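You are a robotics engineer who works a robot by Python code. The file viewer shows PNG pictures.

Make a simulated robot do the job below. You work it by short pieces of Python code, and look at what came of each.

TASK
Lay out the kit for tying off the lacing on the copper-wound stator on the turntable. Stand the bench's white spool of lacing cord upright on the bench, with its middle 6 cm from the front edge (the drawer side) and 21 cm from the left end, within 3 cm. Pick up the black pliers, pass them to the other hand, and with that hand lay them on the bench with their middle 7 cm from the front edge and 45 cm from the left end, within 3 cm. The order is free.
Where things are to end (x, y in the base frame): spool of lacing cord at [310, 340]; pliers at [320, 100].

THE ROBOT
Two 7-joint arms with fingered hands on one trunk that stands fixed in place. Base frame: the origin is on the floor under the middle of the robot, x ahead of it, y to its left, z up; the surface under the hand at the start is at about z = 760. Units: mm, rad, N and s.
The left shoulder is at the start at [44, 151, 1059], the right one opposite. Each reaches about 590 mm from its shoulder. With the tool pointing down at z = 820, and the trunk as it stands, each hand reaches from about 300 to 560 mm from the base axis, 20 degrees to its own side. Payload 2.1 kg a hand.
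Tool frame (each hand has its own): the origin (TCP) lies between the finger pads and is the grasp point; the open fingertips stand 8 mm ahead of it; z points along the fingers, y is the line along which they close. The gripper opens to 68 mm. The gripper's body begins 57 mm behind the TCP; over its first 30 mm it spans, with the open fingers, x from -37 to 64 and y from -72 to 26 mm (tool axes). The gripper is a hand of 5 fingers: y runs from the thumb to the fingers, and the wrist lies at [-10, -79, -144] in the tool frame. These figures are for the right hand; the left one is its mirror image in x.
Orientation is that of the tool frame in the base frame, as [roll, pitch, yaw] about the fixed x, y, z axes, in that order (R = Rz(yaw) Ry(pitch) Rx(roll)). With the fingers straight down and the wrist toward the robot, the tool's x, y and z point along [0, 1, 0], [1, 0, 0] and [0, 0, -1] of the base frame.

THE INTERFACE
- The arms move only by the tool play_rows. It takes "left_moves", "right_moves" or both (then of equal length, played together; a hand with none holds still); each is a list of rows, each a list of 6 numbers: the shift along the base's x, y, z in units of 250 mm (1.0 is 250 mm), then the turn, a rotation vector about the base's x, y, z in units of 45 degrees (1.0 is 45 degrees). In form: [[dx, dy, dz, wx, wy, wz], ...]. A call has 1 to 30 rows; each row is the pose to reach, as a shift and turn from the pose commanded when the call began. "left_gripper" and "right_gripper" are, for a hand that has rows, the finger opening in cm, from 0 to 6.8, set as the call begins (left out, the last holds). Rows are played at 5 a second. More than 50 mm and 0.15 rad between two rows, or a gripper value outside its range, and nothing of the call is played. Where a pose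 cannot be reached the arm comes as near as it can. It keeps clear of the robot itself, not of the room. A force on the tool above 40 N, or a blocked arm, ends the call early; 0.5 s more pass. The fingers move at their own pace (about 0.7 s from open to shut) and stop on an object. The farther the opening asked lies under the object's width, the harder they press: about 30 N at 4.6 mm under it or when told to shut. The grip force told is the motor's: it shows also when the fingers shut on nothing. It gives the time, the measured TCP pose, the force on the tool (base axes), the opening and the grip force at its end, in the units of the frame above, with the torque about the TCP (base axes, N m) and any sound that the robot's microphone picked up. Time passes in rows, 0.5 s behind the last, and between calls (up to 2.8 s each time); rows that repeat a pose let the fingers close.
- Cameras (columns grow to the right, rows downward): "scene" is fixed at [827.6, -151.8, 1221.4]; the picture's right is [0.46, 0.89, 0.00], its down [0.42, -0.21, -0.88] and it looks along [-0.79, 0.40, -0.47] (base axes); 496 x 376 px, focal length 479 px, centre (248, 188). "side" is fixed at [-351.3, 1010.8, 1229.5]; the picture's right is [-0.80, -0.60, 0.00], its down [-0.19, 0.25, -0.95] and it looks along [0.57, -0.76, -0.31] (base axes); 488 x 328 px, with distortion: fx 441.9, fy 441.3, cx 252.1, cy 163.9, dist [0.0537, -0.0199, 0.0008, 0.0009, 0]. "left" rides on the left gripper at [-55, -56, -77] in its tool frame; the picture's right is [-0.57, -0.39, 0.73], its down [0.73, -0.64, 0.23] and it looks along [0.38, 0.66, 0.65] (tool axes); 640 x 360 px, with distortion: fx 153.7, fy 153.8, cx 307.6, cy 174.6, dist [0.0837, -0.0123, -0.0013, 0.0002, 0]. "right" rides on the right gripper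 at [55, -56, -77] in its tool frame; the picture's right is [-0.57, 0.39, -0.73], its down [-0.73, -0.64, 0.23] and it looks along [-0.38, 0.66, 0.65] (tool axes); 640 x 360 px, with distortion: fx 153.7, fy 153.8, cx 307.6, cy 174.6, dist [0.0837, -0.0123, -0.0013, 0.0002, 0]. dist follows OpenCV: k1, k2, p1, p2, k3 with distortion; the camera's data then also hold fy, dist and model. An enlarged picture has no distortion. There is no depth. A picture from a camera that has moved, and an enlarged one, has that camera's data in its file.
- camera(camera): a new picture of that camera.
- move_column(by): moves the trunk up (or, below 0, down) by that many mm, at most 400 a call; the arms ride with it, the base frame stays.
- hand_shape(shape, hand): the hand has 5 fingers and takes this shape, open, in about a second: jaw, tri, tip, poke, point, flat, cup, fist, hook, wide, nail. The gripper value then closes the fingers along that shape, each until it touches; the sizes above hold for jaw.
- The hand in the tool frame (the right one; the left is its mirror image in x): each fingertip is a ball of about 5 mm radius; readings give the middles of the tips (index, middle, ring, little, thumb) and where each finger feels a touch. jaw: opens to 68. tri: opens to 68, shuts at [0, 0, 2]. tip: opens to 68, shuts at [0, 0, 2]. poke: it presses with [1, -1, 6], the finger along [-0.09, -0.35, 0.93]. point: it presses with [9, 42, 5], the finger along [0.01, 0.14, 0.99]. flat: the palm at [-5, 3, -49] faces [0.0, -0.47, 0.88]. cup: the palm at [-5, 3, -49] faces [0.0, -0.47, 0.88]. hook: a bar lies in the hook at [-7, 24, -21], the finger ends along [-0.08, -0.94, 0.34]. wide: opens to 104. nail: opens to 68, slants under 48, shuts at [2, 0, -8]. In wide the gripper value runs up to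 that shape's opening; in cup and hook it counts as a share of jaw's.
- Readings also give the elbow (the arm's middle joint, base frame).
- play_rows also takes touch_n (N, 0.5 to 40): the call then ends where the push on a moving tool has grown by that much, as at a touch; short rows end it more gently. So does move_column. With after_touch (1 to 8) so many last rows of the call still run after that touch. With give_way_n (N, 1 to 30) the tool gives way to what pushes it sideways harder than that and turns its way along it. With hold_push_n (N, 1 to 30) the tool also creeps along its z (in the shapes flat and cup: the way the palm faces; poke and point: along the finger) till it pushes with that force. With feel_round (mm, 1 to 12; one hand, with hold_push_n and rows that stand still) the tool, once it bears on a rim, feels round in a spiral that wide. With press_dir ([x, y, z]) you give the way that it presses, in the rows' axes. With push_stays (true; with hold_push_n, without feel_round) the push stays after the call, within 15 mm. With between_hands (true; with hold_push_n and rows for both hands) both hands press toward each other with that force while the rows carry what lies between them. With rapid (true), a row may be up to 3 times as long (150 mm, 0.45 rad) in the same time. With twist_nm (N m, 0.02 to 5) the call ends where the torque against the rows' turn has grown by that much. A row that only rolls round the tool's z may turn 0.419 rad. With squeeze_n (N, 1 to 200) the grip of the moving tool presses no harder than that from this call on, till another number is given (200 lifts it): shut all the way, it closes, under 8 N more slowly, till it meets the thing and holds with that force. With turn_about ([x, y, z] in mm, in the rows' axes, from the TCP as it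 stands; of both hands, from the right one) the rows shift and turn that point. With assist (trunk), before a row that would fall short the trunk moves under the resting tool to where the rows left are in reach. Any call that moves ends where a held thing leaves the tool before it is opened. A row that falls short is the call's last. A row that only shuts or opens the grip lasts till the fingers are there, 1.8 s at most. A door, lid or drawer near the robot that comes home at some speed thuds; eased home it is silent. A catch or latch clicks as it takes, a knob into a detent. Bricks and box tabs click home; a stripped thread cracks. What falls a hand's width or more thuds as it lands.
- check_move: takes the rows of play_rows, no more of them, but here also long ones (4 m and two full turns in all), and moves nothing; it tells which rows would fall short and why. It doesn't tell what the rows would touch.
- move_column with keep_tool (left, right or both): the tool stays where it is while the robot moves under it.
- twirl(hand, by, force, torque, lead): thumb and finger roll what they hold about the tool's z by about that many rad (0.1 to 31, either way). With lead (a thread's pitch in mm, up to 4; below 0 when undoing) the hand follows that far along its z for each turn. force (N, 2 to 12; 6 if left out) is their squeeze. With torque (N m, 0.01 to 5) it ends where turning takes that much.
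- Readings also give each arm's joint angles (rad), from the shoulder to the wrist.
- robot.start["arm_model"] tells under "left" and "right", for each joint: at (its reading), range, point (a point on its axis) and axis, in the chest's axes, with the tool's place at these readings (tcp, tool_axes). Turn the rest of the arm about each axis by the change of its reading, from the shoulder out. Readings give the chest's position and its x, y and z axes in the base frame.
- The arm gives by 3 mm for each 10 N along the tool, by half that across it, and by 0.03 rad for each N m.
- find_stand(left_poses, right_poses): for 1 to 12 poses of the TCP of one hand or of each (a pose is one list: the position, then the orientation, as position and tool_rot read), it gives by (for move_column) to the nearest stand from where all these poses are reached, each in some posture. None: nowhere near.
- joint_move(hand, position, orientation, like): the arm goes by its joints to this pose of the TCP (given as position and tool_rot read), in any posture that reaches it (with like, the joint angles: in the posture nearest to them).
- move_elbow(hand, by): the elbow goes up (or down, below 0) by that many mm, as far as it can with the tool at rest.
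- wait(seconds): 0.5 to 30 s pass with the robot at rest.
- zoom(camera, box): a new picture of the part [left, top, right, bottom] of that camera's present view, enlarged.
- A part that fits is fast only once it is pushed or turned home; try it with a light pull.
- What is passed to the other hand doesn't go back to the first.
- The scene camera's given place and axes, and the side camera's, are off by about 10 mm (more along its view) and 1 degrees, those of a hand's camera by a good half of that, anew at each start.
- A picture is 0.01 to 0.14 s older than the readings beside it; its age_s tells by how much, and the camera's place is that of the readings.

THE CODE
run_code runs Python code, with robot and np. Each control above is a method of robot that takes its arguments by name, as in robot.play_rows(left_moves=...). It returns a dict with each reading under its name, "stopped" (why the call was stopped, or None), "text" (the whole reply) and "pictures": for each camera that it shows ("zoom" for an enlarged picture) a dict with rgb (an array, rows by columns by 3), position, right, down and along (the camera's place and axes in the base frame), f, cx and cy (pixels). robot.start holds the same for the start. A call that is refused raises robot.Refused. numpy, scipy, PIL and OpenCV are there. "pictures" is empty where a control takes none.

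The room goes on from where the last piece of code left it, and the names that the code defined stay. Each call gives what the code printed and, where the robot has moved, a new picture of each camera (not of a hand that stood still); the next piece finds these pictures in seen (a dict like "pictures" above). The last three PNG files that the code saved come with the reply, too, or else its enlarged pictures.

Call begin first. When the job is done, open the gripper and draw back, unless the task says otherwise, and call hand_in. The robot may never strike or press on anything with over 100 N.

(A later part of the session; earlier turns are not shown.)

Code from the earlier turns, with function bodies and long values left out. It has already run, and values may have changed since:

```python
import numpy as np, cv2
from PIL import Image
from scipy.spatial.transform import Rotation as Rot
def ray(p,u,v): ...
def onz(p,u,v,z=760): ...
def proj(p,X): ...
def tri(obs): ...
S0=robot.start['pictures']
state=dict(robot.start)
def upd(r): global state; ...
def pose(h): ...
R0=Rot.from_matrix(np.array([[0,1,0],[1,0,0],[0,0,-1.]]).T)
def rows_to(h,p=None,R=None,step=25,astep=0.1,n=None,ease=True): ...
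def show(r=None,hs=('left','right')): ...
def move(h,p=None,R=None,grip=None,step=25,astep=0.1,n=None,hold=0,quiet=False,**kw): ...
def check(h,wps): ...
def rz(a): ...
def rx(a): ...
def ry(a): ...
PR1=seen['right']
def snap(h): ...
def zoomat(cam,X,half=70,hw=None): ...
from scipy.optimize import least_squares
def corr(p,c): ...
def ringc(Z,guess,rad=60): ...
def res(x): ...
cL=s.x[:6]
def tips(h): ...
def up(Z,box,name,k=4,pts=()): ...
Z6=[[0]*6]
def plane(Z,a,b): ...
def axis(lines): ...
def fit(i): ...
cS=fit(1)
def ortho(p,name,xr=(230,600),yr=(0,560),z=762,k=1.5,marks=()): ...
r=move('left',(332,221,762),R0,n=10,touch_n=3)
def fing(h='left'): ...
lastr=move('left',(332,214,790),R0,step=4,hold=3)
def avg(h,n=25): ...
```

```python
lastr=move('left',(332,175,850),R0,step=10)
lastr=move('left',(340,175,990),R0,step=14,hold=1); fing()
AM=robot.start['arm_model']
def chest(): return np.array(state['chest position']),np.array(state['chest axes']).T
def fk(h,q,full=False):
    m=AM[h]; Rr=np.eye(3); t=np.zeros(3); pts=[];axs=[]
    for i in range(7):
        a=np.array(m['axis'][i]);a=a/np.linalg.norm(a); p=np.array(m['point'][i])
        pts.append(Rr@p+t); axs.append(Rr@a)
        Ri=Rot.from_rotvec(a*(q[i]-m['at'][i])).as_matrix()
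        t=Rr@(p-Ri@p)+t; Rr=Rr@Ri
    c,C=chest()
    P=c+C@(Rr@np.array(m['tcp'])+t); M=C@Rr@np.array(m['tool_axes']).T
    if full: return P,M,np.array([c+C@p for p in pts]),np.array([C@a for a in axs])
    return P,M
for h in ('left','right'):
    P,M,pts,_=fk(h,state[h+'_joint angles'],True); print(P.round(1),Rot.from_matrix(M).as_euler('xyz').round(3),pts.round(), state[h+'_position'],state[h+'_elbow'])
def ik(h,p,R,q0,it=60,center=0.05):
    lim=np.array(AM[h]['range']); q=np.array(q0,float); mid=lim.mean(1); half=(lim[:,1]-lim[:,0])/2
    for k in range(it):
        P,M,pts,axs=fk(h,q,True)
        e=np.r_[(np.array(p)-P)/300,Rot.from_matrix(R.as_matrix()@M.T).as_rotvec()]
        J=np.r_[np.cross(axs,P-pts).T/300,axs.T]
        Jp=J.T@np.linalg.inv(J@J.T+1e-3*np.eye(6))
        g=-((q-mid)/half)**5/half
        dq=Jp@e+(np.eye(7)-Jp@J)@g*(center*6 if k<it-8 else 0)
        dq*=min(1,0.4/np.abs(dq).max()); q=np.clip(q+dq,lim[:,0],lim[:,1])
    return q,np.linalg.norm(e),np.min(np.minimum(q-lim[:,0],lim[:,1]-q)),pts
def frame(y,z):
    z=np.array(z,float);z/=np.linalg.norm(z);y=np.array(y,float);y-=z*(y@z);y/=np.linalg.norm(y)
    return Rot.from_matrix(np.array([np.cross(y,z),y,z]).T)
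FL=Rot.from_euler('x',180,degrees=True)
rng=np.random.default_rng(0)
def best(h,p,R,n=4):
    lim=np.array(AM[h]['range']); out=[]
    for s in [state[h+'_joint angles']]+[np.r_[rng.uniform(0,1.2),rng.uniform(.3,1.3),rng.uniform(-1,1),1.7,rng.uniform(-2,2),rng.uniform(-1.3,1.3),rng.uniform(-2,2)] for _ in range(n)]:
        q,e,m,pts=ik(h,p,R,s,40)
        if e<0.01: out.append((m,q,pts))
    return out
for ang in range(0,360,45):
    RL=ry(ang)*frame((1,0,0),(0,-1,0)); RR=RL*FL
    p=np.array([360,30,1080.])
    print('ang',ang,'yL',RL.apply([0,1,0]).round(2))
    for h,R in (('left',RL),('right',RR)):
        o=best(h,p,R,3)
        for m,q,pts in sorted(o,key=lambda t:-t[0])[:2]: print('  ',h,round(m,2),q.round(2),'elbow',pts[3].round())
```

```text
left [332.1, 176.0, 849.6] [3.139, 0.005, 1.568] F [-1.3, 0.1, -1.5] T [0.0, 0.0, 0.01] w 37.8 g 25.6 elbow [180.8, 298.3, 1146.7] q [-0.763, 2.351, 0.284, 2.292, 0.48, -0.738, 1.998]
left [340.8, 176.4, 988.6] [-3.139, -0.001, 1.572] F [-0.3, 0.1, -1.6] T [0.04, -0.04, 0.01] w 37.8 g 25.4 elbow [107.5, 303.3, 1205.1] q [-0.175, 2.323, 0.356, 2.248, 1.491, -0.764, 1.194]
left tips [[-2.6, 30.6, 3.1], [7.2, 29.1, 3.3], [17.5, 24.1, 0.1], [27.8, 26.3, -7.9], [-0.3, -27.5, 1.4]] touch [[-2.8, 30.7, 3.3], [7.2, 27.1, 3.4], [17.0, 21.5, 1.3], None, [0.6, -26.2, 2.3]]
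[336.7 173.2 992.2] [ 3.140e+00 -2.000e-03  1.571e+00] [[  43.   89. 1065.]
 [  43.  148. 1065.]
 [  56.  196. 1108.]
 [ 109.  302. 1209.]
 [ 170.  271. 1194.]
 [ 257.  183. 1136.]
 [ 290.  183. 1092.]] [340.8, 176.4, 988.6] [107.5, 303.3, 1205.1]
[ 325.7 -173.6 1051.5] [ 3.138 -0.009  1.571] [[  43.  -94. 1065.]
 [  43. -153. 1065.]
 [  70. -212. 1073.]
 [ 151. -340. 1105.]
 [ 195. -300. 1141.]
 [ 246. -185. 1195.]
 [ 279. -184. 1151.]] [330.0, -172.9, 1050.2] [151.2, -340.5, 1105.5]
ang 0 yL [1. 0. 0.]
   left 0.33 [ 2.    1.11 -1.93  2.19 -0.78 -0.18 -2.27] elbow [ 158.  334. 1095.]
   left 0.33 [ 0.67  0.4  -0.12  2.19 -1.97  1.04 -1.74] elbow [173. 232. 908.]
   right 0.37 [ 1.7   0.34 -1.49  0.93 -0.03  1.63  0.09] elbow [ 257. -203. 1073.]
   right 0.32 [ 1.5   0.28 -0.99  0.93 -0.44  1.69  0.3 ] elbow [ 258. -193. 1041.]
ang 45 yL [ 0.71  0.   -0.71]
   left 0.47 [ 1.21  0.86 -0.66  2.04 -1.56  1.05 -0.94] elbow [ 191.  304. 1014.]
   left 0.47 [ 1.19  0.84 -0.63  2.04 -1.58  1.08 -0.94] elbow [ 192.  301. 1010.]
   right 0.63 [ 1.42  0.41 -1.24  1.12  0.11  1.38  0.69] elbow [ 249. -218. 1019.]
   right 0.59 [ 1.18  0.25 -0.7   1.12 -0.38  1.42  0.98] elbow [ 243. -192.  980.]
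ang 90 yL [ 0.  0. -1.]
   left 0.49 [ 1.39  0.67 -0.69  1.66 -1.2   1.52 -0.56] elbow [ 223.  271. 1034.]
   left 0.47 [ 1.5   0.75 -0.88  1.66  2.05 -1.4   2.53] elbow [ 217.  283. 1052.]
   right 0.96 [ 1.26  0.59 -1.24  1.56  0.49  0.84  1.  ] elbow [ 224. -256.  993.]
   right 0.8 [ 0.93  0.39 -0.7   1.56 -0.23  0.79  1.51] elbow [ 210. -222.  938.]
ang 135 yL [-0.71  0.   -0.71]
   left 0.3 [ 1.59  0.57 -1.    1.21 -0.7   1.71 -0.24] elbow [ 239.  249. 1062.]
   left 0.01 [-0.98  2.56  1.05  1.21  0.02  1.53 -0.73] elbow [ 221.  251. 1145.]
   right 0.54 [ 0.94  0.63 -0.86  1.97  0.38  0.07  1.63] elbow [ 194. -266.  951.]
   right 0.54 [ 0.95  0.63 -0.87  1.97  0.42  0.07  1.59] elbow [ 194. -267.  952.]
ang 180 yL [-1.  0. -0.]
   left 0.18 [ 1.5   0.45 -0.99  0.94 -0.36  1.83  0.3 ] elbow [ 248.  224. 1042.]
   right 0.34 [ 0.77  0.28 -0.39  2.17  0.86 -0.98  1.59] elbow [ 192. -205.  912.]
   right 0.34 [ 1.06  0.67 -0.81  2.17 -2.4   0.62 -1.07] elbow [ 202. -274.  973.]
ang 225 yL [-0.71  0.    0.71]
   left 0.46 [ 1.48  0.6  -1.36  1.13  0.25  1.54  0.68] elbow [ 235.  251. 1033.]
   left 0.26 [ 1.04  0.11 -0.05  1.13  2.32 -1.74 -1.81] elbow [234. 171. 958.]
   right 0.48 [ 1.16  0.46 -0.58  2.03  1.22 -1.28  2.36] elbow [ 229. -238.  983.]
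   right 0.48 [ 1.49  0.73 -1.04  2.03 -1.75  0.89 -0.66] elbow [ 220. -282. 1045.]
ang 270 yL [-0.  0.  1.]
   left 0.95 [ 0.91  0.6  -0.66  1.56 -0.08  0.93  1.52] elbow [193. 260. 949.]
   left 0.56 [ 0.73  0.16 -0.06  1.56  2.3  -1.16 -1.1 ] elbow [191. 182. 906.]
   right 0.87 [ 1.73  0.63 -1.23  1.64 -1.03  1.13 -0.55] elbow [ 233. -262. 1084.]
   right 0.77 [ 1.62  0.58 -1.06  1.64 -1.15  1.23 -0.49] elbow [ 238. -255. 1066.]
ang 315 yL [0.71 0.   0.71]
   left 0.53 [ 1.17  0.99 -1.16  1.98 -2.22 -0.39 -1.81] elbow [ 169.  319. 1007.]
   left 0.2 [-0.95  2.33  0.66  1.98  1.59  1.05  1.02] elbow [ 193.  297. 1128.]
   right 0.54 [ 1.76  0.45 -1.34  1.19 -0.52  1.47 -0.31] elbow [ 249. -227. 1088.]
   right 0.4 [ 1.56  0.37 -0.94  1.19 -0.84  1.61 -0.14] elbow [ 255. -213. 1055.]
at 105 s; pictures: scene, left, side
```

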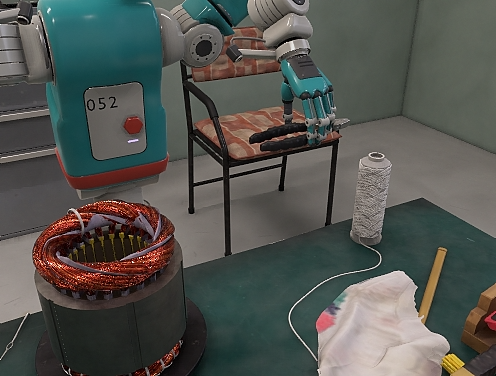

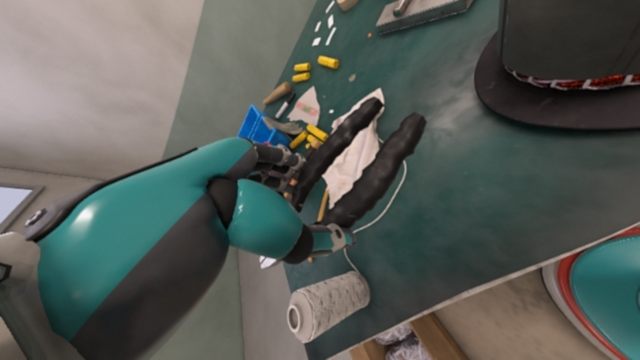

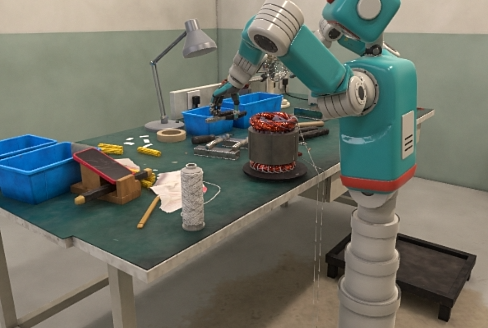

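```python
from scipy.spatial.transform import Slerp
def track(h,wps,q=None,n=12,verbose=True):
    q=np.array(state[h+'_joint angles']) if q is None else q
    p0,r0=fk(h,q); r0=Rot.from_matrix(r0); mm=9;me=0;mj=0
    for p,R in wps:
        w=(R*r0.inv()).as_rotvec()
        for t in np.arange(1,n+1)/n:
            q2,e,m,pts=ik(h,p0+(np.array(p)-p0)*t,Rot.from_rotvec(w*t)*r0,q,12,0.03)
            mm=min(mm,m);me=max(me,e);mj=max(mj,np.abs(q2-q).max());q=q2
        p0,r0=np.array(p,float),R
        if verbose: print('  ',h,q.round(2),'margin',round(mm,2),'err',round(me,3),'jump',round(mj,2),'elbow',pts[3].round(),'wrist',pts[5].round())
    return q
for tilt in (15,30,45):
    RL=rx(-tilt*-1)*frame((0,0,1),(0,-1,0)); RR=RL*FL
    print('tilt',tilt,'zL',RL.apply([0,0,1]).round(2))
    pH=np.array([380,40,1060.])
    track('left',[((370,140,1040),rz(-60)*R0),(pH,RL)])
    track('right',[((360,-110,1060),rz(60)*R0),(pH+RR.apply([-25,0,-70]),RR),(pH+RR.apply([-25,0,0]),RR)])
    check('left',[((370,140,1040),rz(-60)*R0),(pH,RL)])
    check('right',[((360,-110,1060),rz(60)*R0),(pH+RR.apply([-25,0,-70]),RR),(pH+RR.apply([-25,0,0]),RR)])
```

```text
tilt 15 zL [ 0.   -0.97 -0.26]
   left [-0.7   2.22  1.02  1.63  2.31 -1.06 -0.51] margin 0.3 err 0.0 jump 0.15 elbow [ 161.  309. 1160.] wrist [ 339.  214. 1184.]
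   left [-1.15  2.13  1.88  1.7   2.86 -0.81 -1.9 ] margin 0.0 err 1.269 jump 0.15 elbow [ 171.  320. 1115.] wrist [ 308.  217. 1225.]
   right [ 1.67  0.78 -0.91  1.67 -1.42  1.59 -3.  ] margin 0.0 err 0.249 jump 0.15 elbow [ 212. -294. 1080.] wrist [ 329. -183. 1204.]
   right [ 1.46  0.93 -1.21  1.78 -0.76  0.95 -0.97] margin 0.0 err 0.249 jump 0.23 elbow [ 192. -314. 1041.] wrist [ 345. -187. 1081.]
   right [ 1.57  0.71 -1.27  1.77 -0.91  0.81 -0.74] margin 0.0 err 0.249 jump 0.23 elbow [ 225. -276. 1052.] wrist [ 345. -119. 1099.]
left hand would fall short: row 2 (row 2: joint 1, 5 at its end (1 is at the shoulder); short by 50.0 mm and 0.698 rad; another posture of the arm reaches the last pose; with assist the robot looks for a place from which the rows are in reach)
left fingertips at the last pose, as now bent (base frame): [[376.0, 28.0, 1091.0], [386.0, 28.0, 1089.0], [397.0, 33.0, 1084.0], [407.0, 40.0, 1088.0], [379.0, 44.0, 1034.0]]
right hand would fall short: row 1, 2 (row 1: joint 7 at its end (1 is at the shoulder); short by 14.0 mm and 0.227 rad; another posture of the arm reaches the last pose; with assist the robot looks for a place from which the rows are in reach)
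right fingertips at the last pose, as now bent (base frame): [[359.0, 54.0, 1023.0], [348.0, 55.0, 1022.0], [337.0, 52.0, 1022.0], [327.0, 39.0, 1020.0], [355.0, 33.0, 1097.0]]
tilt 30 zL [ 0.   -0.87 -0.5 ]
   left [-0.7   2.22  1.02  1.63  2.31 -1.06 -0.51] margin 0.3 err 0.0 jump 0.15 elbow [ 161.  309. 1160.] wrist [ 339.  214. 1184.]
   left [-1.15  2.22  1.7   1.54  2.86 -0.9  -1.58] margin 0.0 err 0.728 jump 0.15 elbow [ 188.  306. 1116.] wrist [ 348.  211. 1195.]
   right [ 1.67  0.78 -0.91  1.67 -1.42  1.59 -3.  ] margin 0.0 err 0.249 jump 0.15 elbow [ 212. -294. 1080.] wrist [ 329. -183. 1204.]
   right [ 1.19  0.89 -1.11  1.76 -0.57  0.83 -1.28] margin 0.0 err 0.249 jump 0.19 elbow [ 186. -309. 1003.] wrist [ 345. -185. 1022.]
   right [ 1.37  0.71 -1.19  1.79 -0.71  0.65 -1.03] margin 0.0 err 0.249 jump 0.19 elbow [ 218. -278. 1019.] wrist [ 345. -124. 1057.]
left hand would fall short: row 2 (row 2: joint 1, 5 at its end (1 is at the shoulder); short by 39.0 mm and 0.471 rad; another posture of the arm reaches the last pose; with assist the robot looks for a place from which the rows are in reach)
left fingertips at the last pose, as now bent (base frame): [[376.0, 21.0, 1087.0], [386.0, 22.0, 1085.0], [397.0, 27.0, 1082.0], [407.0, 33.0, 1088.0], [379.0, 51.0, 1036.0]]
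right hand would fall short: row 1, 2 (row 1: joint 7 at its end (1 is at the shoulder); short by 14.0 mm and 0.227 rad; another posture of the arm reaches the last pose; with assist the robot looks for a place from which the rows are in reach)
right fingertips at the last pose, as now bent (base frame): [[359.0, 63.0, 1027.0], [348.0, 64.0, 1027.0], [337.0, 62.0, 1025.0], [327.0, 49.0, 1021.0], [355.0, 24.0, 1094.0]]
tilt 45 zL [ 0.   -0.71 -0.71]
   left [-0.7   2.22  1.02  1.63  2.31 -1.06 -0.51] margin 0.3 err 0.0 jump 0.15 elbow [ 161.  309. 1160.] wrist [ 339.  214. 1184.]
   left [-1.15  2.31  1.54  1.44  2.86 -0.98 -1.37] margin 0.0 err 0.312 jump 0.15 elbow [ 201.  293. 1116.] wrist [ 375.  199. 1166.]
   right [ 1.67  0.78 -0.91  1.67 -1.42  1.59 -3.  ] margin 0.0 err 0.249 jump 0.15 elbow [ 212. -294. 1080.] wrist [ 329. -183. 1204.]
   right [ 0.95  0.76 -0.98  1.68 -0.39  0.82 -1.58] margin 0.0 err 0.249 jump 0.21 elbow [ 182. -288.  960.] wrist [ 345. -167.  965.]
   right [ 1.13  0.64 -1.05  1.75 -0.49  0.61 -1.37] margin 0.0 err 0.249 jump 0.21 elbow [ 211. -266.  978.] wrist [ 345. -118. 1014.]
left hand would fall short: row 2 (row 2: joint 1, 5 at its end (1 is at the shoulder); short by 22.0 mm and 0.209 rad; another posture of the arm reaches the last pose; with assist the robot looks for a place from which the rows are in reach)
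left fingertips at the last pose, as now bent (base frame): [[376.0, 15.0, 1081.0], [386.0, 16.0, 1080.0], [397.0, 22.0, 1078.0], [407.0, 26.0, 1085.0], [379.0, 57.0, 1040.0]]
right hand would fall short: row 1, 2 (row 1: joint 7 at its end (1 is at the shoulder); short by 14.0 mm and 0.227 rad; another posture of the arm reaches the last pose; with assist the robot looks for a place from which the rows are in reach)
right fingertips at the last pose, as now bent (base frame): [[359.0, 71.0, 1034.0], [348.0, 72.0, 1034.0], [337.0, 70.0, 1032.0], [327.0, 59.0, 1024.0], [355.0, 16.0, 1088.0]]
at 105 s; pictures: scene, side
```

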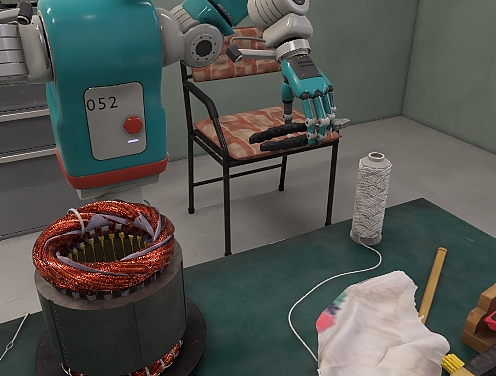

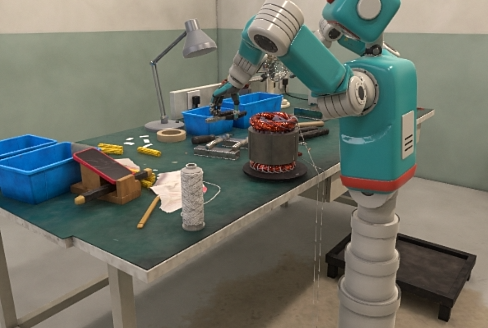

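```python
import time
def rodr(a,t):
    K=np.array([[0,-a[2],a[1]],[a[2],0,-a[0]],[-a[1],a[0],0]]); return np.eye(3)+np.sin(t)*K+(1-np.cos(t))*K@K
for h in AM:
    AM[h]['A']=np.array(AM[h]['axis'])/np.linalg.norm(AM[h]['axis'],axis=1)[:,None]; AM[h]['P']=np.array(AM[h]['point'])
def fk(h,q,full=False):
    m=AM[h]; c,C=chest(); Rr=C.copy(); t=c.copy(); pts=[];axs=[]
    for i in range(7):
        a=m['A'][i]; p=m['P'][i]
        pts.append(Rr@p+t); axs.append(Rr@a)
        Ri=rodr(a,q[i]-m['at'][i]); t=Rr@(p-Ri@p)+t; Rr=Rr@Ri
    P=Rr@np.array(m['tcp'])+t; M=Rr@np.array(m['tool_axes']).T
    if full: return P,M,np.array(pts),np.array(axs)
    return P,M
def trk(h,p,R,q=None,n=10):
    q=np.array(state[h+'_joint angles']) if q is None else q
    p0,r0=fk(h,q); r0=Rot.from_matrix(r0); mm=9;me=0
    w=(R*r0.inv()).as_rotvec()
    for t in np.arange(1,n+1)/n:
        q,e,m,pts=ik(h,p0+(np.array(p)-p0)*t,Rot.from_rotvec(w*t)*r0,q,10,0.05)
        mm=min(mm,m);me=max(me,e)
        if me>0.05: return None
    return q,mm,m,pts,np.degrees(np.linalg.norm(w))
t0=time.time(); found=[]
while time.time()-t0<45:
    ang=rng.uniform(0,360); tilt=rng.uniform(-10,60); yaw=rng.uniform(-35,35)
    p=np.array([rng.uniform(300,430),rng.uniform(-40,110),rng.uniform(1040,1120)])
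    RL=rz(yaw)*rx(tilt)*ry(ang)*frame((1,0,0),(0,-1,0)); RR=RL*FL
    a=trk('left',p,RL)
    if a is None or a[2]<0.2: continue
    b=trk('right',p+RR.apply([-25,0,-70]),RR)
    if b is None: continue
    c=trk('right',p+RR.apply([-25,0,0]),RR,b[0],3)
    if c is None: continue
    low=min(b[3][5][2],b[3][4][2],b[3][3][2]+40)
    found.append((min(a[2],b[2],c[2]),low,ang,tilt,yaw,p,a,b,c))
found.sort(key=lambda f:-f[0]); print(len(found))
for f in [f for f in found if f[1]>1000][:12]:
    print(round(f[0],2),'low',round(f[1]),np.round(f[2:5]),f[5].round(),'L',f[6][0].round(2),round(f[6][1],2),round(f[6][4]),'R',f[8][0].round(2),round(f[7][1],2),round(f[7][4]))
```

```text
16
0.55 low 1131 [270.   1.  13.] [ 346.   97. 1100.] L [ 0.6   0.38  0.1   1.83  2.32 -0.99 -0.98] 0.15 112 R [ 1.91  0.42 -1.4   1.54 -0.78  1.08 -0.71] 0.27 114
0.45 low 1026 [263.  30.  33.] [ 355.  108. 1073.] L [-0.34  2.05  0.23  2.06  1.1   0.71  0.59] 0.16 85 R [ 1.53  0.27 -1.3   1.18 -0.41  1.24 -1.46] 0.31 126
0.42 low 1084 [226.  -5.  19.] [ 316.   62. 1072.] L [ 0.87  0.93 -0.73  1.81  0.05  1.06  0.63] 0.0 138 R [ 1.7   0.75 -1.36  2.1  -1.39  0.71 -0.99] 0.38 88
0.31 low 1143 [295.  -2.  12.] [ 315.   77. 1082.] L [ 0.29  0.42  0.07  2.21  2.12 -0.61 -0.49] 0.09 103 R [ 1.98  0.46 -1.52  1.55 -0.48  1.21 -0.5 ] 0.15 127
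0.3 low 1012 [190.   6.  19.] [ 322.   47. 1083.] L [-0.84  2.26  0.81  1.72  0.48  1.26 -0.11] 0.01 158 R [ 1.62  0.85 -1.58  2.12 -1.16 -0.   -1.84] 0.4 96
0.25 low 1068 [220.   2.  20.] [ 342.   73. 1093.] L [-0.9   2.26  0.7   1.64  0.83  1.42  0.09] 0.06 138 R [ 1.65  0.68 -1.33  1.94 -1.28  0.6  -1.2 ] 0.39 94
0.23 low 1128 [282.   6. -11.] [ 304.  105. 1085.] L [ 0.61  0.48  0.05  1.76  2.52 -1.24 -0.72] 0.21 117 R [ 1.99  0.52 -1.48  2.07 -1.31  0.62  0.35] 0.23 136
0.22 low 1058 [276.  15.  20.] [ 380.  103. 1051.] L [-0.93  2.14  0.59  1.77  1.15  1.08  0.68] 0.2 95 R [ 1.65  0.28 -1.38  1.14 -0.56  1.24 -1.14] 0.29 123
0.2 low 1089 [237.   6.   3.] [ 316.   68. 1094.] L [ 0.84  0.49 -0.19  1.63  2.6  -1.36 -1.55] 0.11 136 R [ 1.76  0.73 -1.35  2.26 -1.8   0.67 -0.14] 0.2 107
0.0 low 1049 [27. 11. -7.] [ 349.   76. 1112.] L [-0.58  2.02  0.96  1.95  2.53 -0.6   1.22] 0.31 81 R [ 1.65  0.33 -1.44  1.13 -2.79 -1.27 -2.9 ] 0.0 158
at 105 s; pictures: none, as the robot has not moved
```

```python
RL=rz(12)*rx(12)*frame((0,0,1),(0,-1,0)); RR=RL*FL; pH=np.array([350,65,1075.])
q0=np.array(state['left_joint angles'])
for s in ([0.9,0.9,-0.8,1.8,0.1,0.9,1.4],[1.2,1.2,-1.2,1.8,0.5,0.7,1.0],[-0.6,2.1,0.5,1.9,1.1,0.9,0.6],[0.6,0.38,0.1,1.83,2.32,-0.99,-0.98]):
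    q,e,m,pts=ik('left',pH,RL,s,40,0.01); print(q.round(2),round(e,3),round(m,2),'elbow',pts[3].round(),'wrist',pts[5].round())
    for t in np.linspace(0,1,6)[1:-1]:
        P,M,pts,_=fk('left',q0+(q-q0)*t,True); print('    ',P.round(),'z',M[:,2].round(2),'elbow',pts[3].round(),'wrist',pts[5].round())
check('left',[((350,150,1060),R0),(pH,RL)])
check('right',[(pH+RR.apply([-25,0,-90]),RR),(pH+RR.apply([-25,0,0]),RR)])
b=trk('right',pH+RR.apply([-25,0,-90]),RR);print(b);c=trk('right',pH+RR.apply([-25,0,0]),RR,b[0]);print(c)
for yaw in (0,20,40):
    print(yaw); track('right',[(pH+RR.apply([-25,0,0]),RR),((330,90,1020),rz(yaw)*R0),((320,100,770),rz(yaw)*R0)],c[0])
```

```text
[ 0.94  0.99 -0.78  1.84  0.08  0.7   1.4 ] 0.0 0.67 elbow [155. 322. 990.] wrist [ 327.  221. 1027.]
     [ 378.  205. 1038.] z [ 0.36 -0.25 -0.9 ] elbow [  74.  340. 1169.] wrist [ 253.  248. 1136.]
     [ 394.  221. 1068.] z [ 0.58 -0.45 -0.68] elbow [  61.  362. 1115.] wrist [ 251.  291. 1112.]
     [ 396.  203. 1080.] z [ 0.63 -0.64 -0.43] elbow [  72.  366. 1058.] wrist [ 265.  302. 1074.]
     [ 384.  146. 1081.] z [ 0.5  -0.83 -0.25] elbow [ 107.  352. 1013.] wrist [ 294.  278. 1041.]
[ 1.26  1.1  -1.22  1.84  0.45  0.75  1.11] 0.0 0.67 elbow [ 157.  332. 1025.] wrist [ 327.  221. 1027.]
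     [ 372.  215. 1033.] z [ 0.33 -0.24 -0.91] elbow [  68.  339. 1173.] wrist [ 249.  255. 1136.]
     [ 387.  234. 1056.] z [ 0.56 -0.44 -0.71] elbow [  52.  361. 1121.] wrist [ 246.  300. 1108.]
     [ 394.  211. 1066.] z [ 0.62 -0.63 -0.47] elbow [  67.  367. 1069.] wrist [ 261.  308. 1067.]
     [ 386.  147. 1073.] z [ 0.5  -0.82 -0.27] elbow [ 106.  357. 1034.] wrist [ 293.  278. 1037.]
[-0.88  2.23  0.58  1.84  1.16  1.19  0.61] 0.0 0.27 elbow [ 176.  312. 1129.] wrist [ 327.  221. 1027.]
     [365. 125. 996.] z [ 0.12 -0.22 -0.97] elbow [ 128.  304. 1196.] wrist [ 276.  188. 1120.]
     [ 379.   86. 1012.] z [ 0.2  -0.46 -0.87] elbow [ 144.  306. 1182.] wrist [ 293.  194. 1101.]
     [ 381.   62. 1033.] z [ 0.25 -0.67 -0.7 ] elbow [ 157.  308. 1165.] wrist [ 307.  202. 1079.]
     [ 370.   54. 1056.] z [ 0.25 -0.84 -0.47] elbow [ 168.  310. 1148.] wrist [ 319.  211. 1054.]
[ 0.63  0.4  -0.01  1.84  2.16 -1.02 -0.92] 0.0 0.67 elbow [166. 234. 904.] wrist [ 327.  221. 1027.]
     [ 338.  203. 1007.] z [ 0.06 -0.18 -0.98] elbow [  78.  350. 1147.] wrist [ 252.  245. 1141.]
     [ 339.  207. 1006.] z [ 0.12 -0.39 -0.91] elbow [  68.  367. 1069.] wrist [ 250.  291. 1116.]
     [ 346.  180. 1008.] z [ 0.18 -0.61 -0.77] elbow [ 85. 351. 991.] wrist [ 263.  305. 1076.]
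     [ 354.  129. 1028.] z [ 0.23 -0.81 -0.54] elbow [121. 304. 932.] wrist [ 292.  281. 1040.]
every row is in reach
left fingertips at the last pose, as now bent (base frame): [[348.0, 54.0, 1106.0], [358.0, 56.0, 1104.0], [368.0, 63.0, 1100.0], [376.0, 72.0, 1103.0], [349.0, 67.0, 1049.0]]
every row is in reach
right fingertips at the last pose, as now bent (base frame): [[327.0, 73.0, 1037.0], [316.0, 71.0, 1037.0], [306.0, 66.0, 1036.0], [299.0, 51.0, 1035.0], [327.0, 55.0, 1113.0]]
(array([ 1.64149519,  0.8476297 , -1.34809174,  1.61596952, -0.59896659,
        1.17610655, -1.1260115 ]), np.float64(0.3046450605726869), np.float64(0.8310234487442636), array([[  43.48384   ,  -94.        , 1064.96038   ],
       [  43.47443874, -153.20000318, 1064.8627261 ],
       [  86.75153767, -202.26519464, 1063.2611058 ],
       [ 206.57627001, -300.6030323 , 1064.5103471 ],
       [ 269.84298871, -275.04764838, 1076.86529989],
       [ 366.90374364, -182.05762834, 1103.90951306],
       [ 356.51719309, -133.3263743 , 1080.70841116]]), np.float64(121.31843291074814))
(array([ 1.71903033,  0.61492901, -1.3744305 ,  1.69803692, -0.71179217,
        0.9349876 , -0.87851872]), np.float64(0.8151822576370549), np.float64(0.8152330825416767), array([[  43.48384   ,  -94.        , 1064.96038   ],
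       [  43.47372659, -153.20000178, 1064.8619555 ],
       [  96.87731522, -190.96385142, 1067.07210762],
       [ 235.77243906, -258.95260022, 1077.83764146],
       [ 287.03858523, -214.87620921, 1093.24416724],
       [ 348.6062505 ,  -95.94374568, 1122.62814141],
       [ 338.21404415,  -47.2168287 , 1099.42046333]]), np.float64(1.7619095975946328e-14))
0
   right [ 1.69  0.61 -1.33  1.7  -0.75  0.95 -0.85] margin 0.82 err 0.0 jump 0.0 elbow [ 237. -258. 1073.] wrist [ 349.  -96. 1123.]
   right [ 2.27 -0.04 -1.72  1.61 -1.63  1.43 -1.49] margin 0.37 err 0.0 jump 0.11 elbow [ 226. -121. 1183.] wrist [ 251.   80. 1164.]
   right [ 1.48 -0.2  -2.09  1.45 -2.39  1.28 -1.13] margin 0.2 err 0.0 jump 0.11 elbow [ 247.  -87. 1012.] wrist [241.  90. 914.]
20
   right [ 1.69  0.61 -1.33  1.7  -0.75  0.95 -0.85] margin 0.82 err 0.0 jump 0.0 elbow [ 237. -258. 1073.] wrist [ 349.  -96. 1123.]
   right [ 2.18  0.09 -1.65  1.71 -1.7   1.29 -1.8 ] margin 0.49 err 0.0 jump 0.12 elbow [ 237. -148. 1169.] wrist [ 259.   54. 1164.]
   right [ 1.46 -0.06 -2.05  1.56 -2.53  1.1  -1.43] margin 0.34 err 0.0 jump 0.12 elbow [ 253. -117. 1008.] wrist [249.  64. 914.]
40
   right [ 1.69  0.61 -1.33  1.7  -0.75  0.95 -0.85] margin 0.82 err 0.0 jump 0.0 elbow [ 237. -258. 1073.] wrist [ 349.  -96. 1123.]
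   right [ 2.06  0.19 -1.55  1.72 -1.69  1.19 -2.21] margin 0.59 err 0.0 jump 0.16 elbow [ 247. -169. 1147.] wrist [ 276.   31. 1164.]
   right [ 1.4   0.07 -1.95  1.58 -2.54  0.89 -1.86] margin 0.32 err 0.0 jump 0.16 elbow [ 252. -144.  996.] wrist [266.  42. 914.]
at 105 s; pictures: scene, side
```

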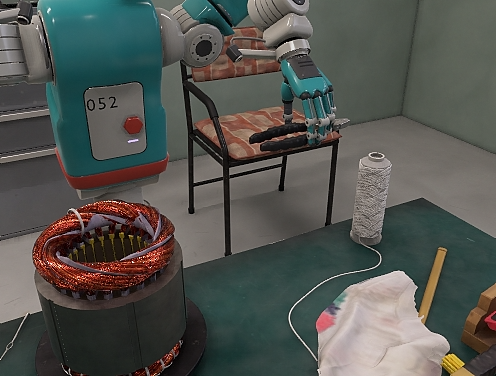

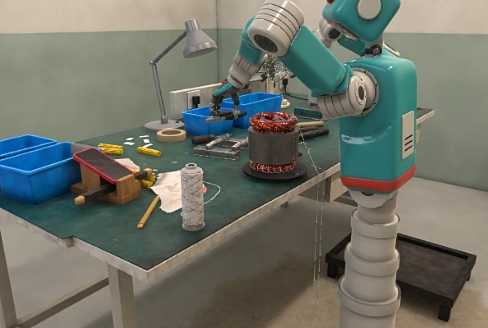

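```python
lastr=move('left',(350,150,1060),R0,step=12)
lastr=move('left',pH,RL,n=28,hold=2); fing()
ZQ=zoomat('left',pH,half=110)
ZG=zoomat('scene',pH,half=50)
ZH=zoomat('side',pH,half=40)
```

```text
left [348.2, 148.5, 1059.0] [-3.139, -0.001, 1.572] F [0.4, -0.1, -1.3] T [0.03, -0.01, 0.01] w 37.5 g 24.8 elbow [112.6, 290.4, 1216.6] q [-0.197, 2.372, 0.668, 2.044, 1.805, -1.007, 1.004]
left [352.6, 65.4, 1075.4] [1.769, 0.004, 0.211] F [-0.2, 0.2, -2.3] T [0.03, -0.02, -0.02] w 37.1 g 24.7 elbow [173.8, 318.1, 1127.4] q [-0.881, 2.21, 0.616, 1.866, 1.155, 1.155, 0.607]
left tips [[-4.2, 29.8, 2.8], [6.8, 29.1, 1.8], [18.0, 23.4, 0.4], [27.8, 26.3, -7.9], [2.1, -27.9, 2.1]] touch [[-3.8, 28.9, 2.3], [6.2, 27.7, 2.3], [15.5, 21.6, 0.4], None, [1.0, -25.5, 1.8]]
at 114 s; pictures: scene, left, side, 225_zoom.png, 227_zoom.png, 229_zoom.png
```

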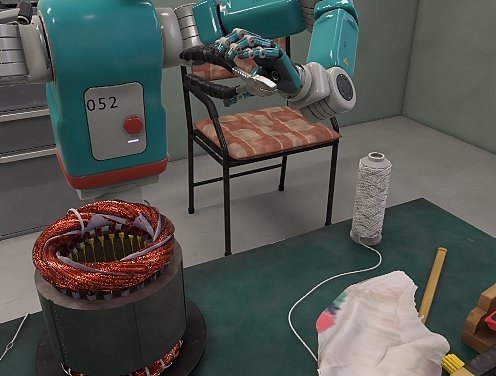

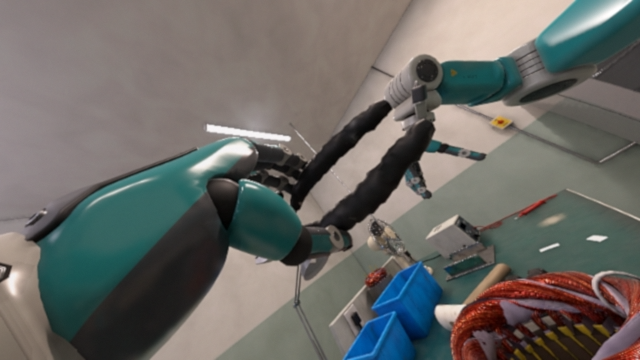

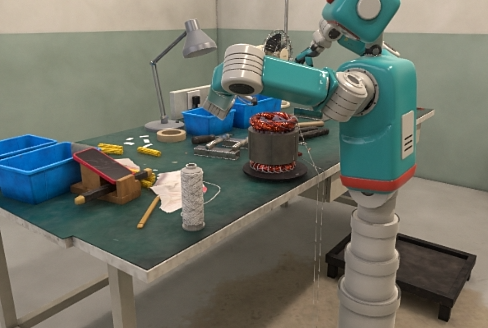

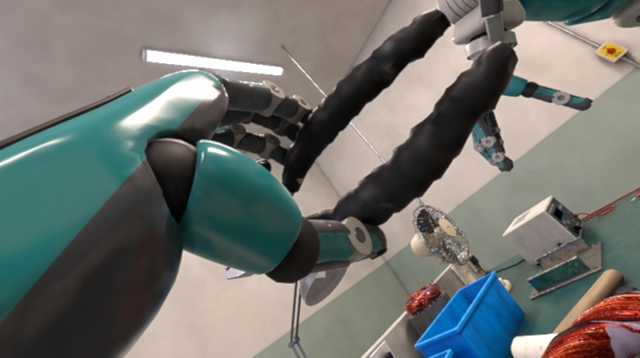

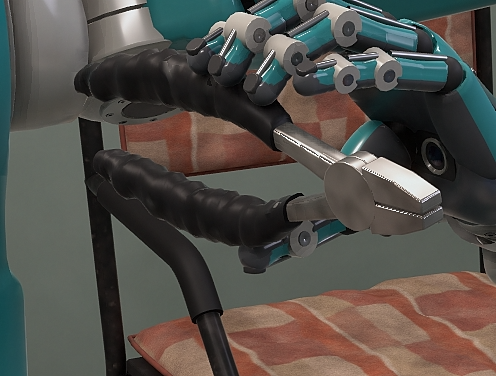

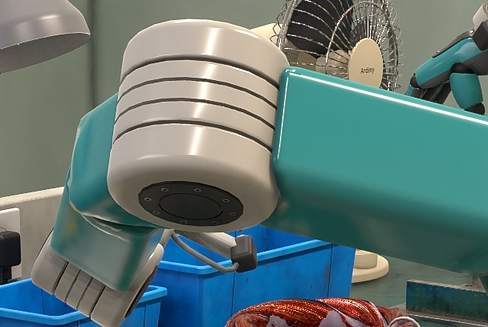

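```python
pL,RLm=pose('left'); RR=RLm*FL
def inL(X): return RLm.inv().apply(np.array(X)-pL).round(1)
print(tri([(corr(ZQ,cL),505,47),(corr(ZG,cS),93,163)]), inL(tri([(corr(ZQ,cL),505,47),(corr(ZG,cS),93,163)])[0]))
print(tri([(corr(ZQ,cL),442,16),(corr(ZG,cS),80,80)]), inL(tri([(corr(ZQ,cL),442,16),(corr(ZG,cS),80,80)])[0]))
print([proj(corr(ZG,cS),t).round().tolist() for t in tips('left')])
lastr=move('right',pL+RR.apply([-24,0,-90]),RR,grip=6.8,n=28,hold=2)
print(state['right_fingertips']); show(None,('left',)); fing()
ZR=zoomat('right',pL,half=100)
ZG=zoomat('scene',pL+RR.apply([-24,0,-45]),half=55)
ZQ=zoomat('left',pL+RR.apply([-24,0,-45]),half=110)
```

```text
(array([ 282.1,   41. , 1062.7]), [0.1, 0.1]) [-74.  -11.   11.5]
(array([ 283.7,   37.4, 1089.1]), [0.3, 0.3]) [-73.3  15.7  10.1]
[[219.0, 69.0], [245.0, 77.0], [277.0, 102.0], [320.0, 89.0], [267.0, 259.0]]
right [346.1, -23.4, 1055.4] [-1.373, 0.006, 0.215] F [0.1, 0.1, 0.5] T [0.0, 0.0, -0.01] w 67.5 g 0.1 elbow [209.4, -294.5, 1052.6] q [1.541, 0.824, -1.183, 1.623, -0.705, 1.236, -1.04]
[[3.6, 37.6, 1.6], [-7.6, 38.4, 2.6], [-18.3, 39.1, -0.6], [-28.2, 36.7, -13.7], [-0.2, -38.4, 0.2]]
left [352.7, 65.8, 1075.4] [1.769, 0.004, 0.211] F [0.4, 0.2, -2.0] T [0.04, -0.01, 0.0] w 37.2 g 24.7 elbow [172.3, 317.6, 1124.2] q [-0.881, 2.208, 0.616, 1.869, 1.154, 1.155, 0.606]
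left tips [[-5.5, 31.0, 2.8], [6.8, 29.1, 1.8], [19.2, 23.2, 0.2], [27.8, 26.3, -7.9], [-1.4, -27.7, 1.9]] touch [[-4.8, 28.8, 2.3], [6.2, 25.8, 2.2], [16.3, 20.0, 0.2], None, [-1.6, -25.8, 2.0]]
at 121 s; pictures: scene, right, side, 233_zoom.png, 235_zoom.png, 237_zoom.png
```

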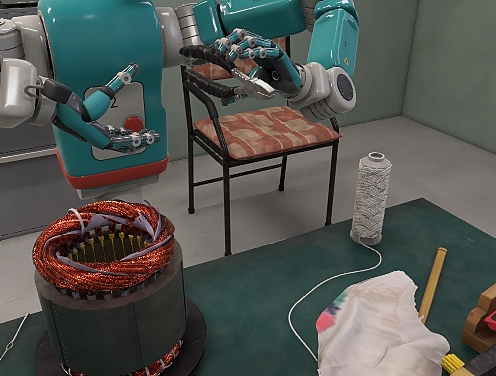

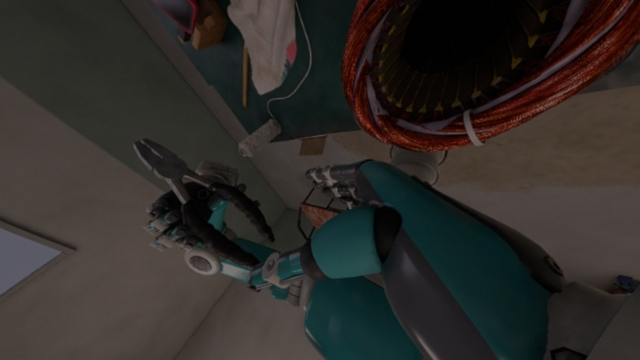

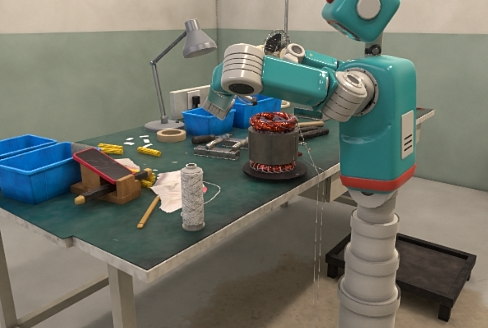

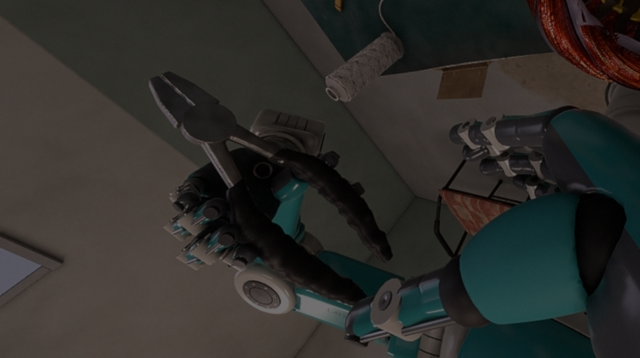

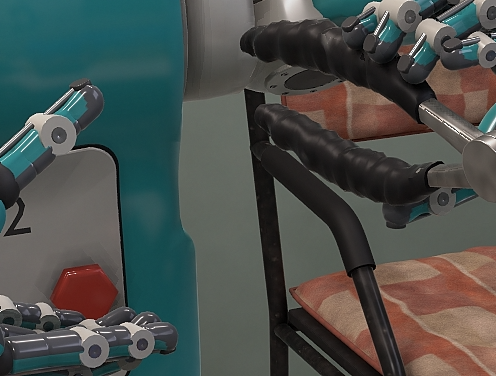

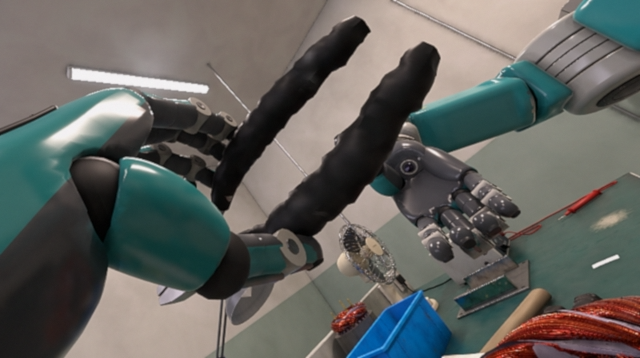

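```python
def gam(Z,g=0.55):
    q=dict(Z); q['rgb']=np.clip(255*(Z['rgb']/255.)**g*1.15,0,255).astype(np.uint8); return q
def grid(Z,box,name,k=3,pts=(),st=20):
    im=Image.fromarray(Z['rgb']).crop(box); im=im.resize((im.width*k,im.height*k),Image.BICUBIC); a=np.array(im)
    for u in range(int(np.ceil(box[0]/st)*st),box[2],st):
        c=int((u+.5-box[0])*k); a[:6,c]=(255,255,0); cv2.putText(a,str(u),(c-10,18),0,.35,(255,255,0))
    for v in range(int(np.ceil(box[1]/st)*st),box[3],st):
        c=int((v+.5-box[1])*k); a[c,:6]=(255,255,0); cv2.putText(a,str(v),(8,c+4),0,.35,(255,255,0))
    for u,v in pts: cv2.circle(a,(int((u+.5-box[0])*k),int((v+.5-box[1])*k)),3,(255,0,0),-1)
    Image.fromarray(a).save(name)
TL=tips('left');TR=tips('right')
ZG2=zoomat('scene',pL+RR.apply([-10,0,-40]),half=62)
grid(gam(ZR),(130,20,560,358),'a.png',2,[proj(ZR,t) for t in list(TL)+list(TR)+[(307,343,909)]])
grid(gam(ZG2,0.7),(0,0,496,376),'b.png',2,[proj(corr(ZG2,cS),t) for t in list(TL)+list(TR)])
grid(gam(ZQ,0.8),(130,0,560,358),'c.png',2,[proj(corr(ZQ,cL),t) for t in list(TL)+list(TR)])
```

```text
at 121 s; pictures: a.png, b.png, c.png
```

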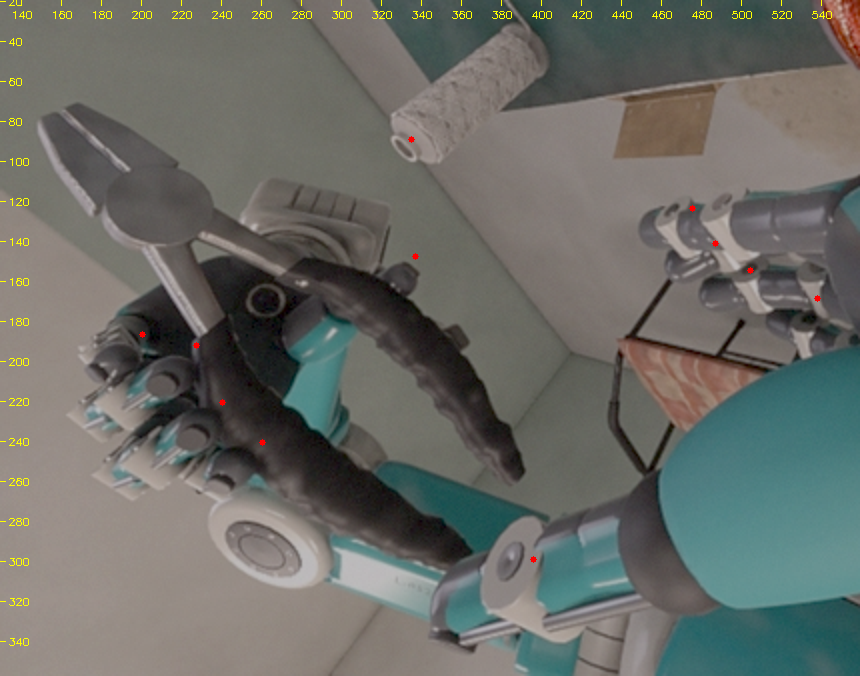

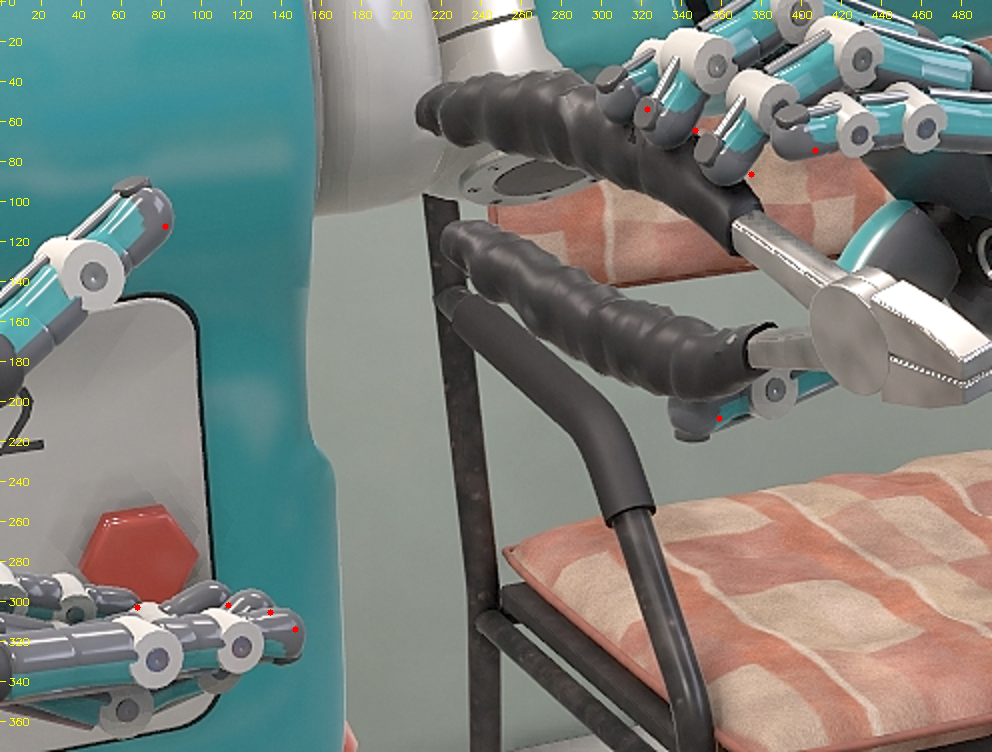

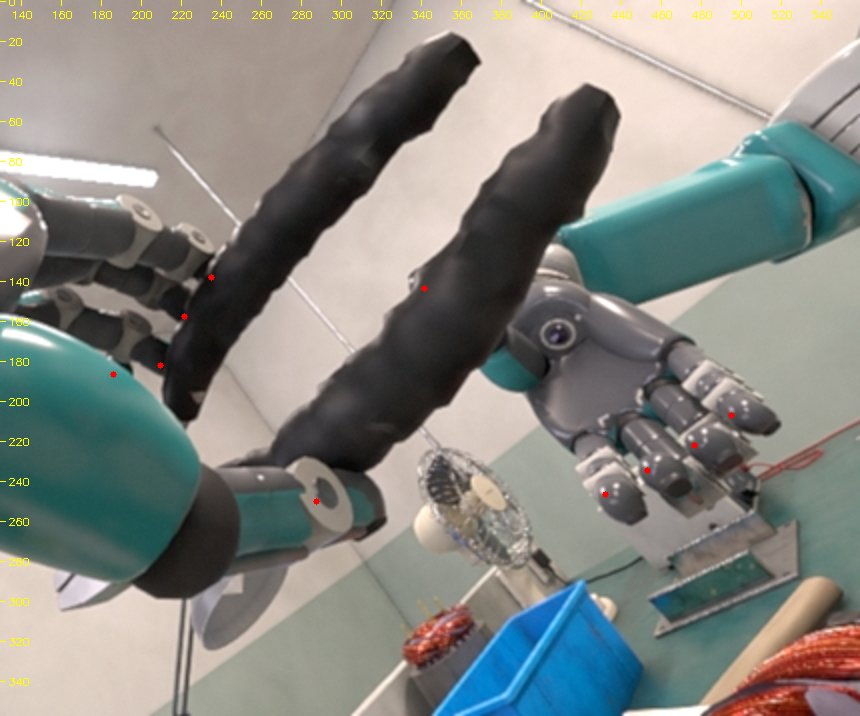

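```python
obs=[(ZR,TL[0],(243,255)),(ZR,TL[1],(227,235)),(ZR,TL[2],(214,208)),(ZR,TL[3],(186,200)),(ZR,TL[4],(329,158)),(ZR,(307,342,909),(331,93)),
     (ZR,TR[0],(463,132)),(ZR,TR[1],(474,150)),(ZR,TR[2],(492,166)),(PR1,(321.5,106,909),(22,85)),(S0['right'],(321.5,106,909),(26,204))]
def f(c):
    out=[]
    for p,X,(u,v) in obs:
        o,d=ray(corr(p,c),u,v); out+=list(np.cross(d,np.array(X)-o)/1.5)
    return np.r_[out,c[:3]/5,c[3:]/0.01]
s=least_squares(f,np.zeros(6),x_scale=[1,1,1,.002,.002,.002]); cR=s.x; print(cR.round(4),s.fun.round(1))
G=corr(ZG2,cS); G['cx']-=11; G['cy']-=5
Rr=corr(ZR,cR); Q=corr(ZQ,cL)
for n,o in [('endA',[(G,226,121),(Rr,386,257),(Q,428,49)]),('endB',[(G,211,52),(Q,360,22)]),('pivot face',[(G,425,168),(Rr,209,123)]),('collarA',[(G,378,175),(Rr,276,157)]),('collarB',[(G,372,114),(Rr,234,183)])]:
    X,e=tri(o); print(n,inL(X),e)
X,e=tri([(G,226,121),(Rr,386,257)]); print(inL(X),e)
# ortho view of pliers in left tool plane from right camera
def orthoT(p,name,z=2,xr=(-90,90),yr=(-45,45),k=5,marks=()):
    xs=np.arange(xr[0],xr[1],1/k); ys=np.arange(yr[1],yr[0],-1/k)
    X,Y=np.meshgrid(xs,ys); P=np.stack([X,Y,np.full_like(X,z)],-1).reshape(-1,3)
    P=pT+RT.apply(P)-np.array(p['position'])
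    C=np.stack([P@np.array(p['right']),P@np.array(p['down']),P@np.array(p['along'])],-1)
    u=p['f']*C[:,0]/C[:,2]+p['cx']; v=p['f']*C[:,1]/C[:,2]+p['cy']; u[C[:,2]<=0]=-10
    im=cv2.remap(p['rgb'],u.reshape(X.shape).astype(np.float32),v.reshape(X.shape).astype(np.float32),cv2.INTER_CUBIC)
    for x in range(xr[0]+10,xr[1],20):
        c=int((x-xr[0])*k); im[::4,c]=(255,255,0); cv2.putText(im,str(x),(c+2,12),0,.4,(255,255,0))
    for y in range(-40,41,20):
        c=int((yr[1]-y)*k); im[c,::4]=(255,255,0); cv2.putText(im,str(y),(2,c-2),0,.4,(255,255,0))
    for m in marks: cv2.circle(im,(int((m[0]-xr[0])*k),int((yr[1]-m[1])*k)),5*k,(255,0,0),1)
    Image.fromarray(im).save(name)
pT,RT=pL,RLm
orthoT(gam(Rr),'a.png',z=3,marks=state['left_fingertips'])
orthoT(gam(Q,0.8),'b.png',z=3,marks=state['left_fingertips'])
```

```text
[ 4.4581e+00 -4.1472e+00  1.8775e+00  5.2000e-03  5.0000e-03 -1.6000e-03] [-0.5 -0.3  0.1 -0.1  0.  -0.9 -0.4 -0.1 -1.2 -0.   0.  -0.7  0.3 -0.1
 -1.   0.1 -0.  -0.1 -0.1  0.6  0.7 -0.4  0.4  0.9 -0.6 -0.2  0.5 -1.1
  0.8  0.2 -0.9 -0.3 -0.   0.9 -0.8  0.4  0.5  0.5 -0.2]
endA [-73.5  -9.9   2.6] [1.9, 3.4, 2.0]
endB [-74.1  17.9   4.5] [0.3, 0.3]
pivot face [47.  -1.6 -0.3] [0.4, 0.4]
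collarA [ 16.8 -11.3  -1.5] [1.2, 1.2]
collarB [20.1 11.3 -0.8] [0.0, 0.0]
[-65.7  -6.    9.1] [0.5, 0.5]
at 121 s; pictures: a.png, b.png
```

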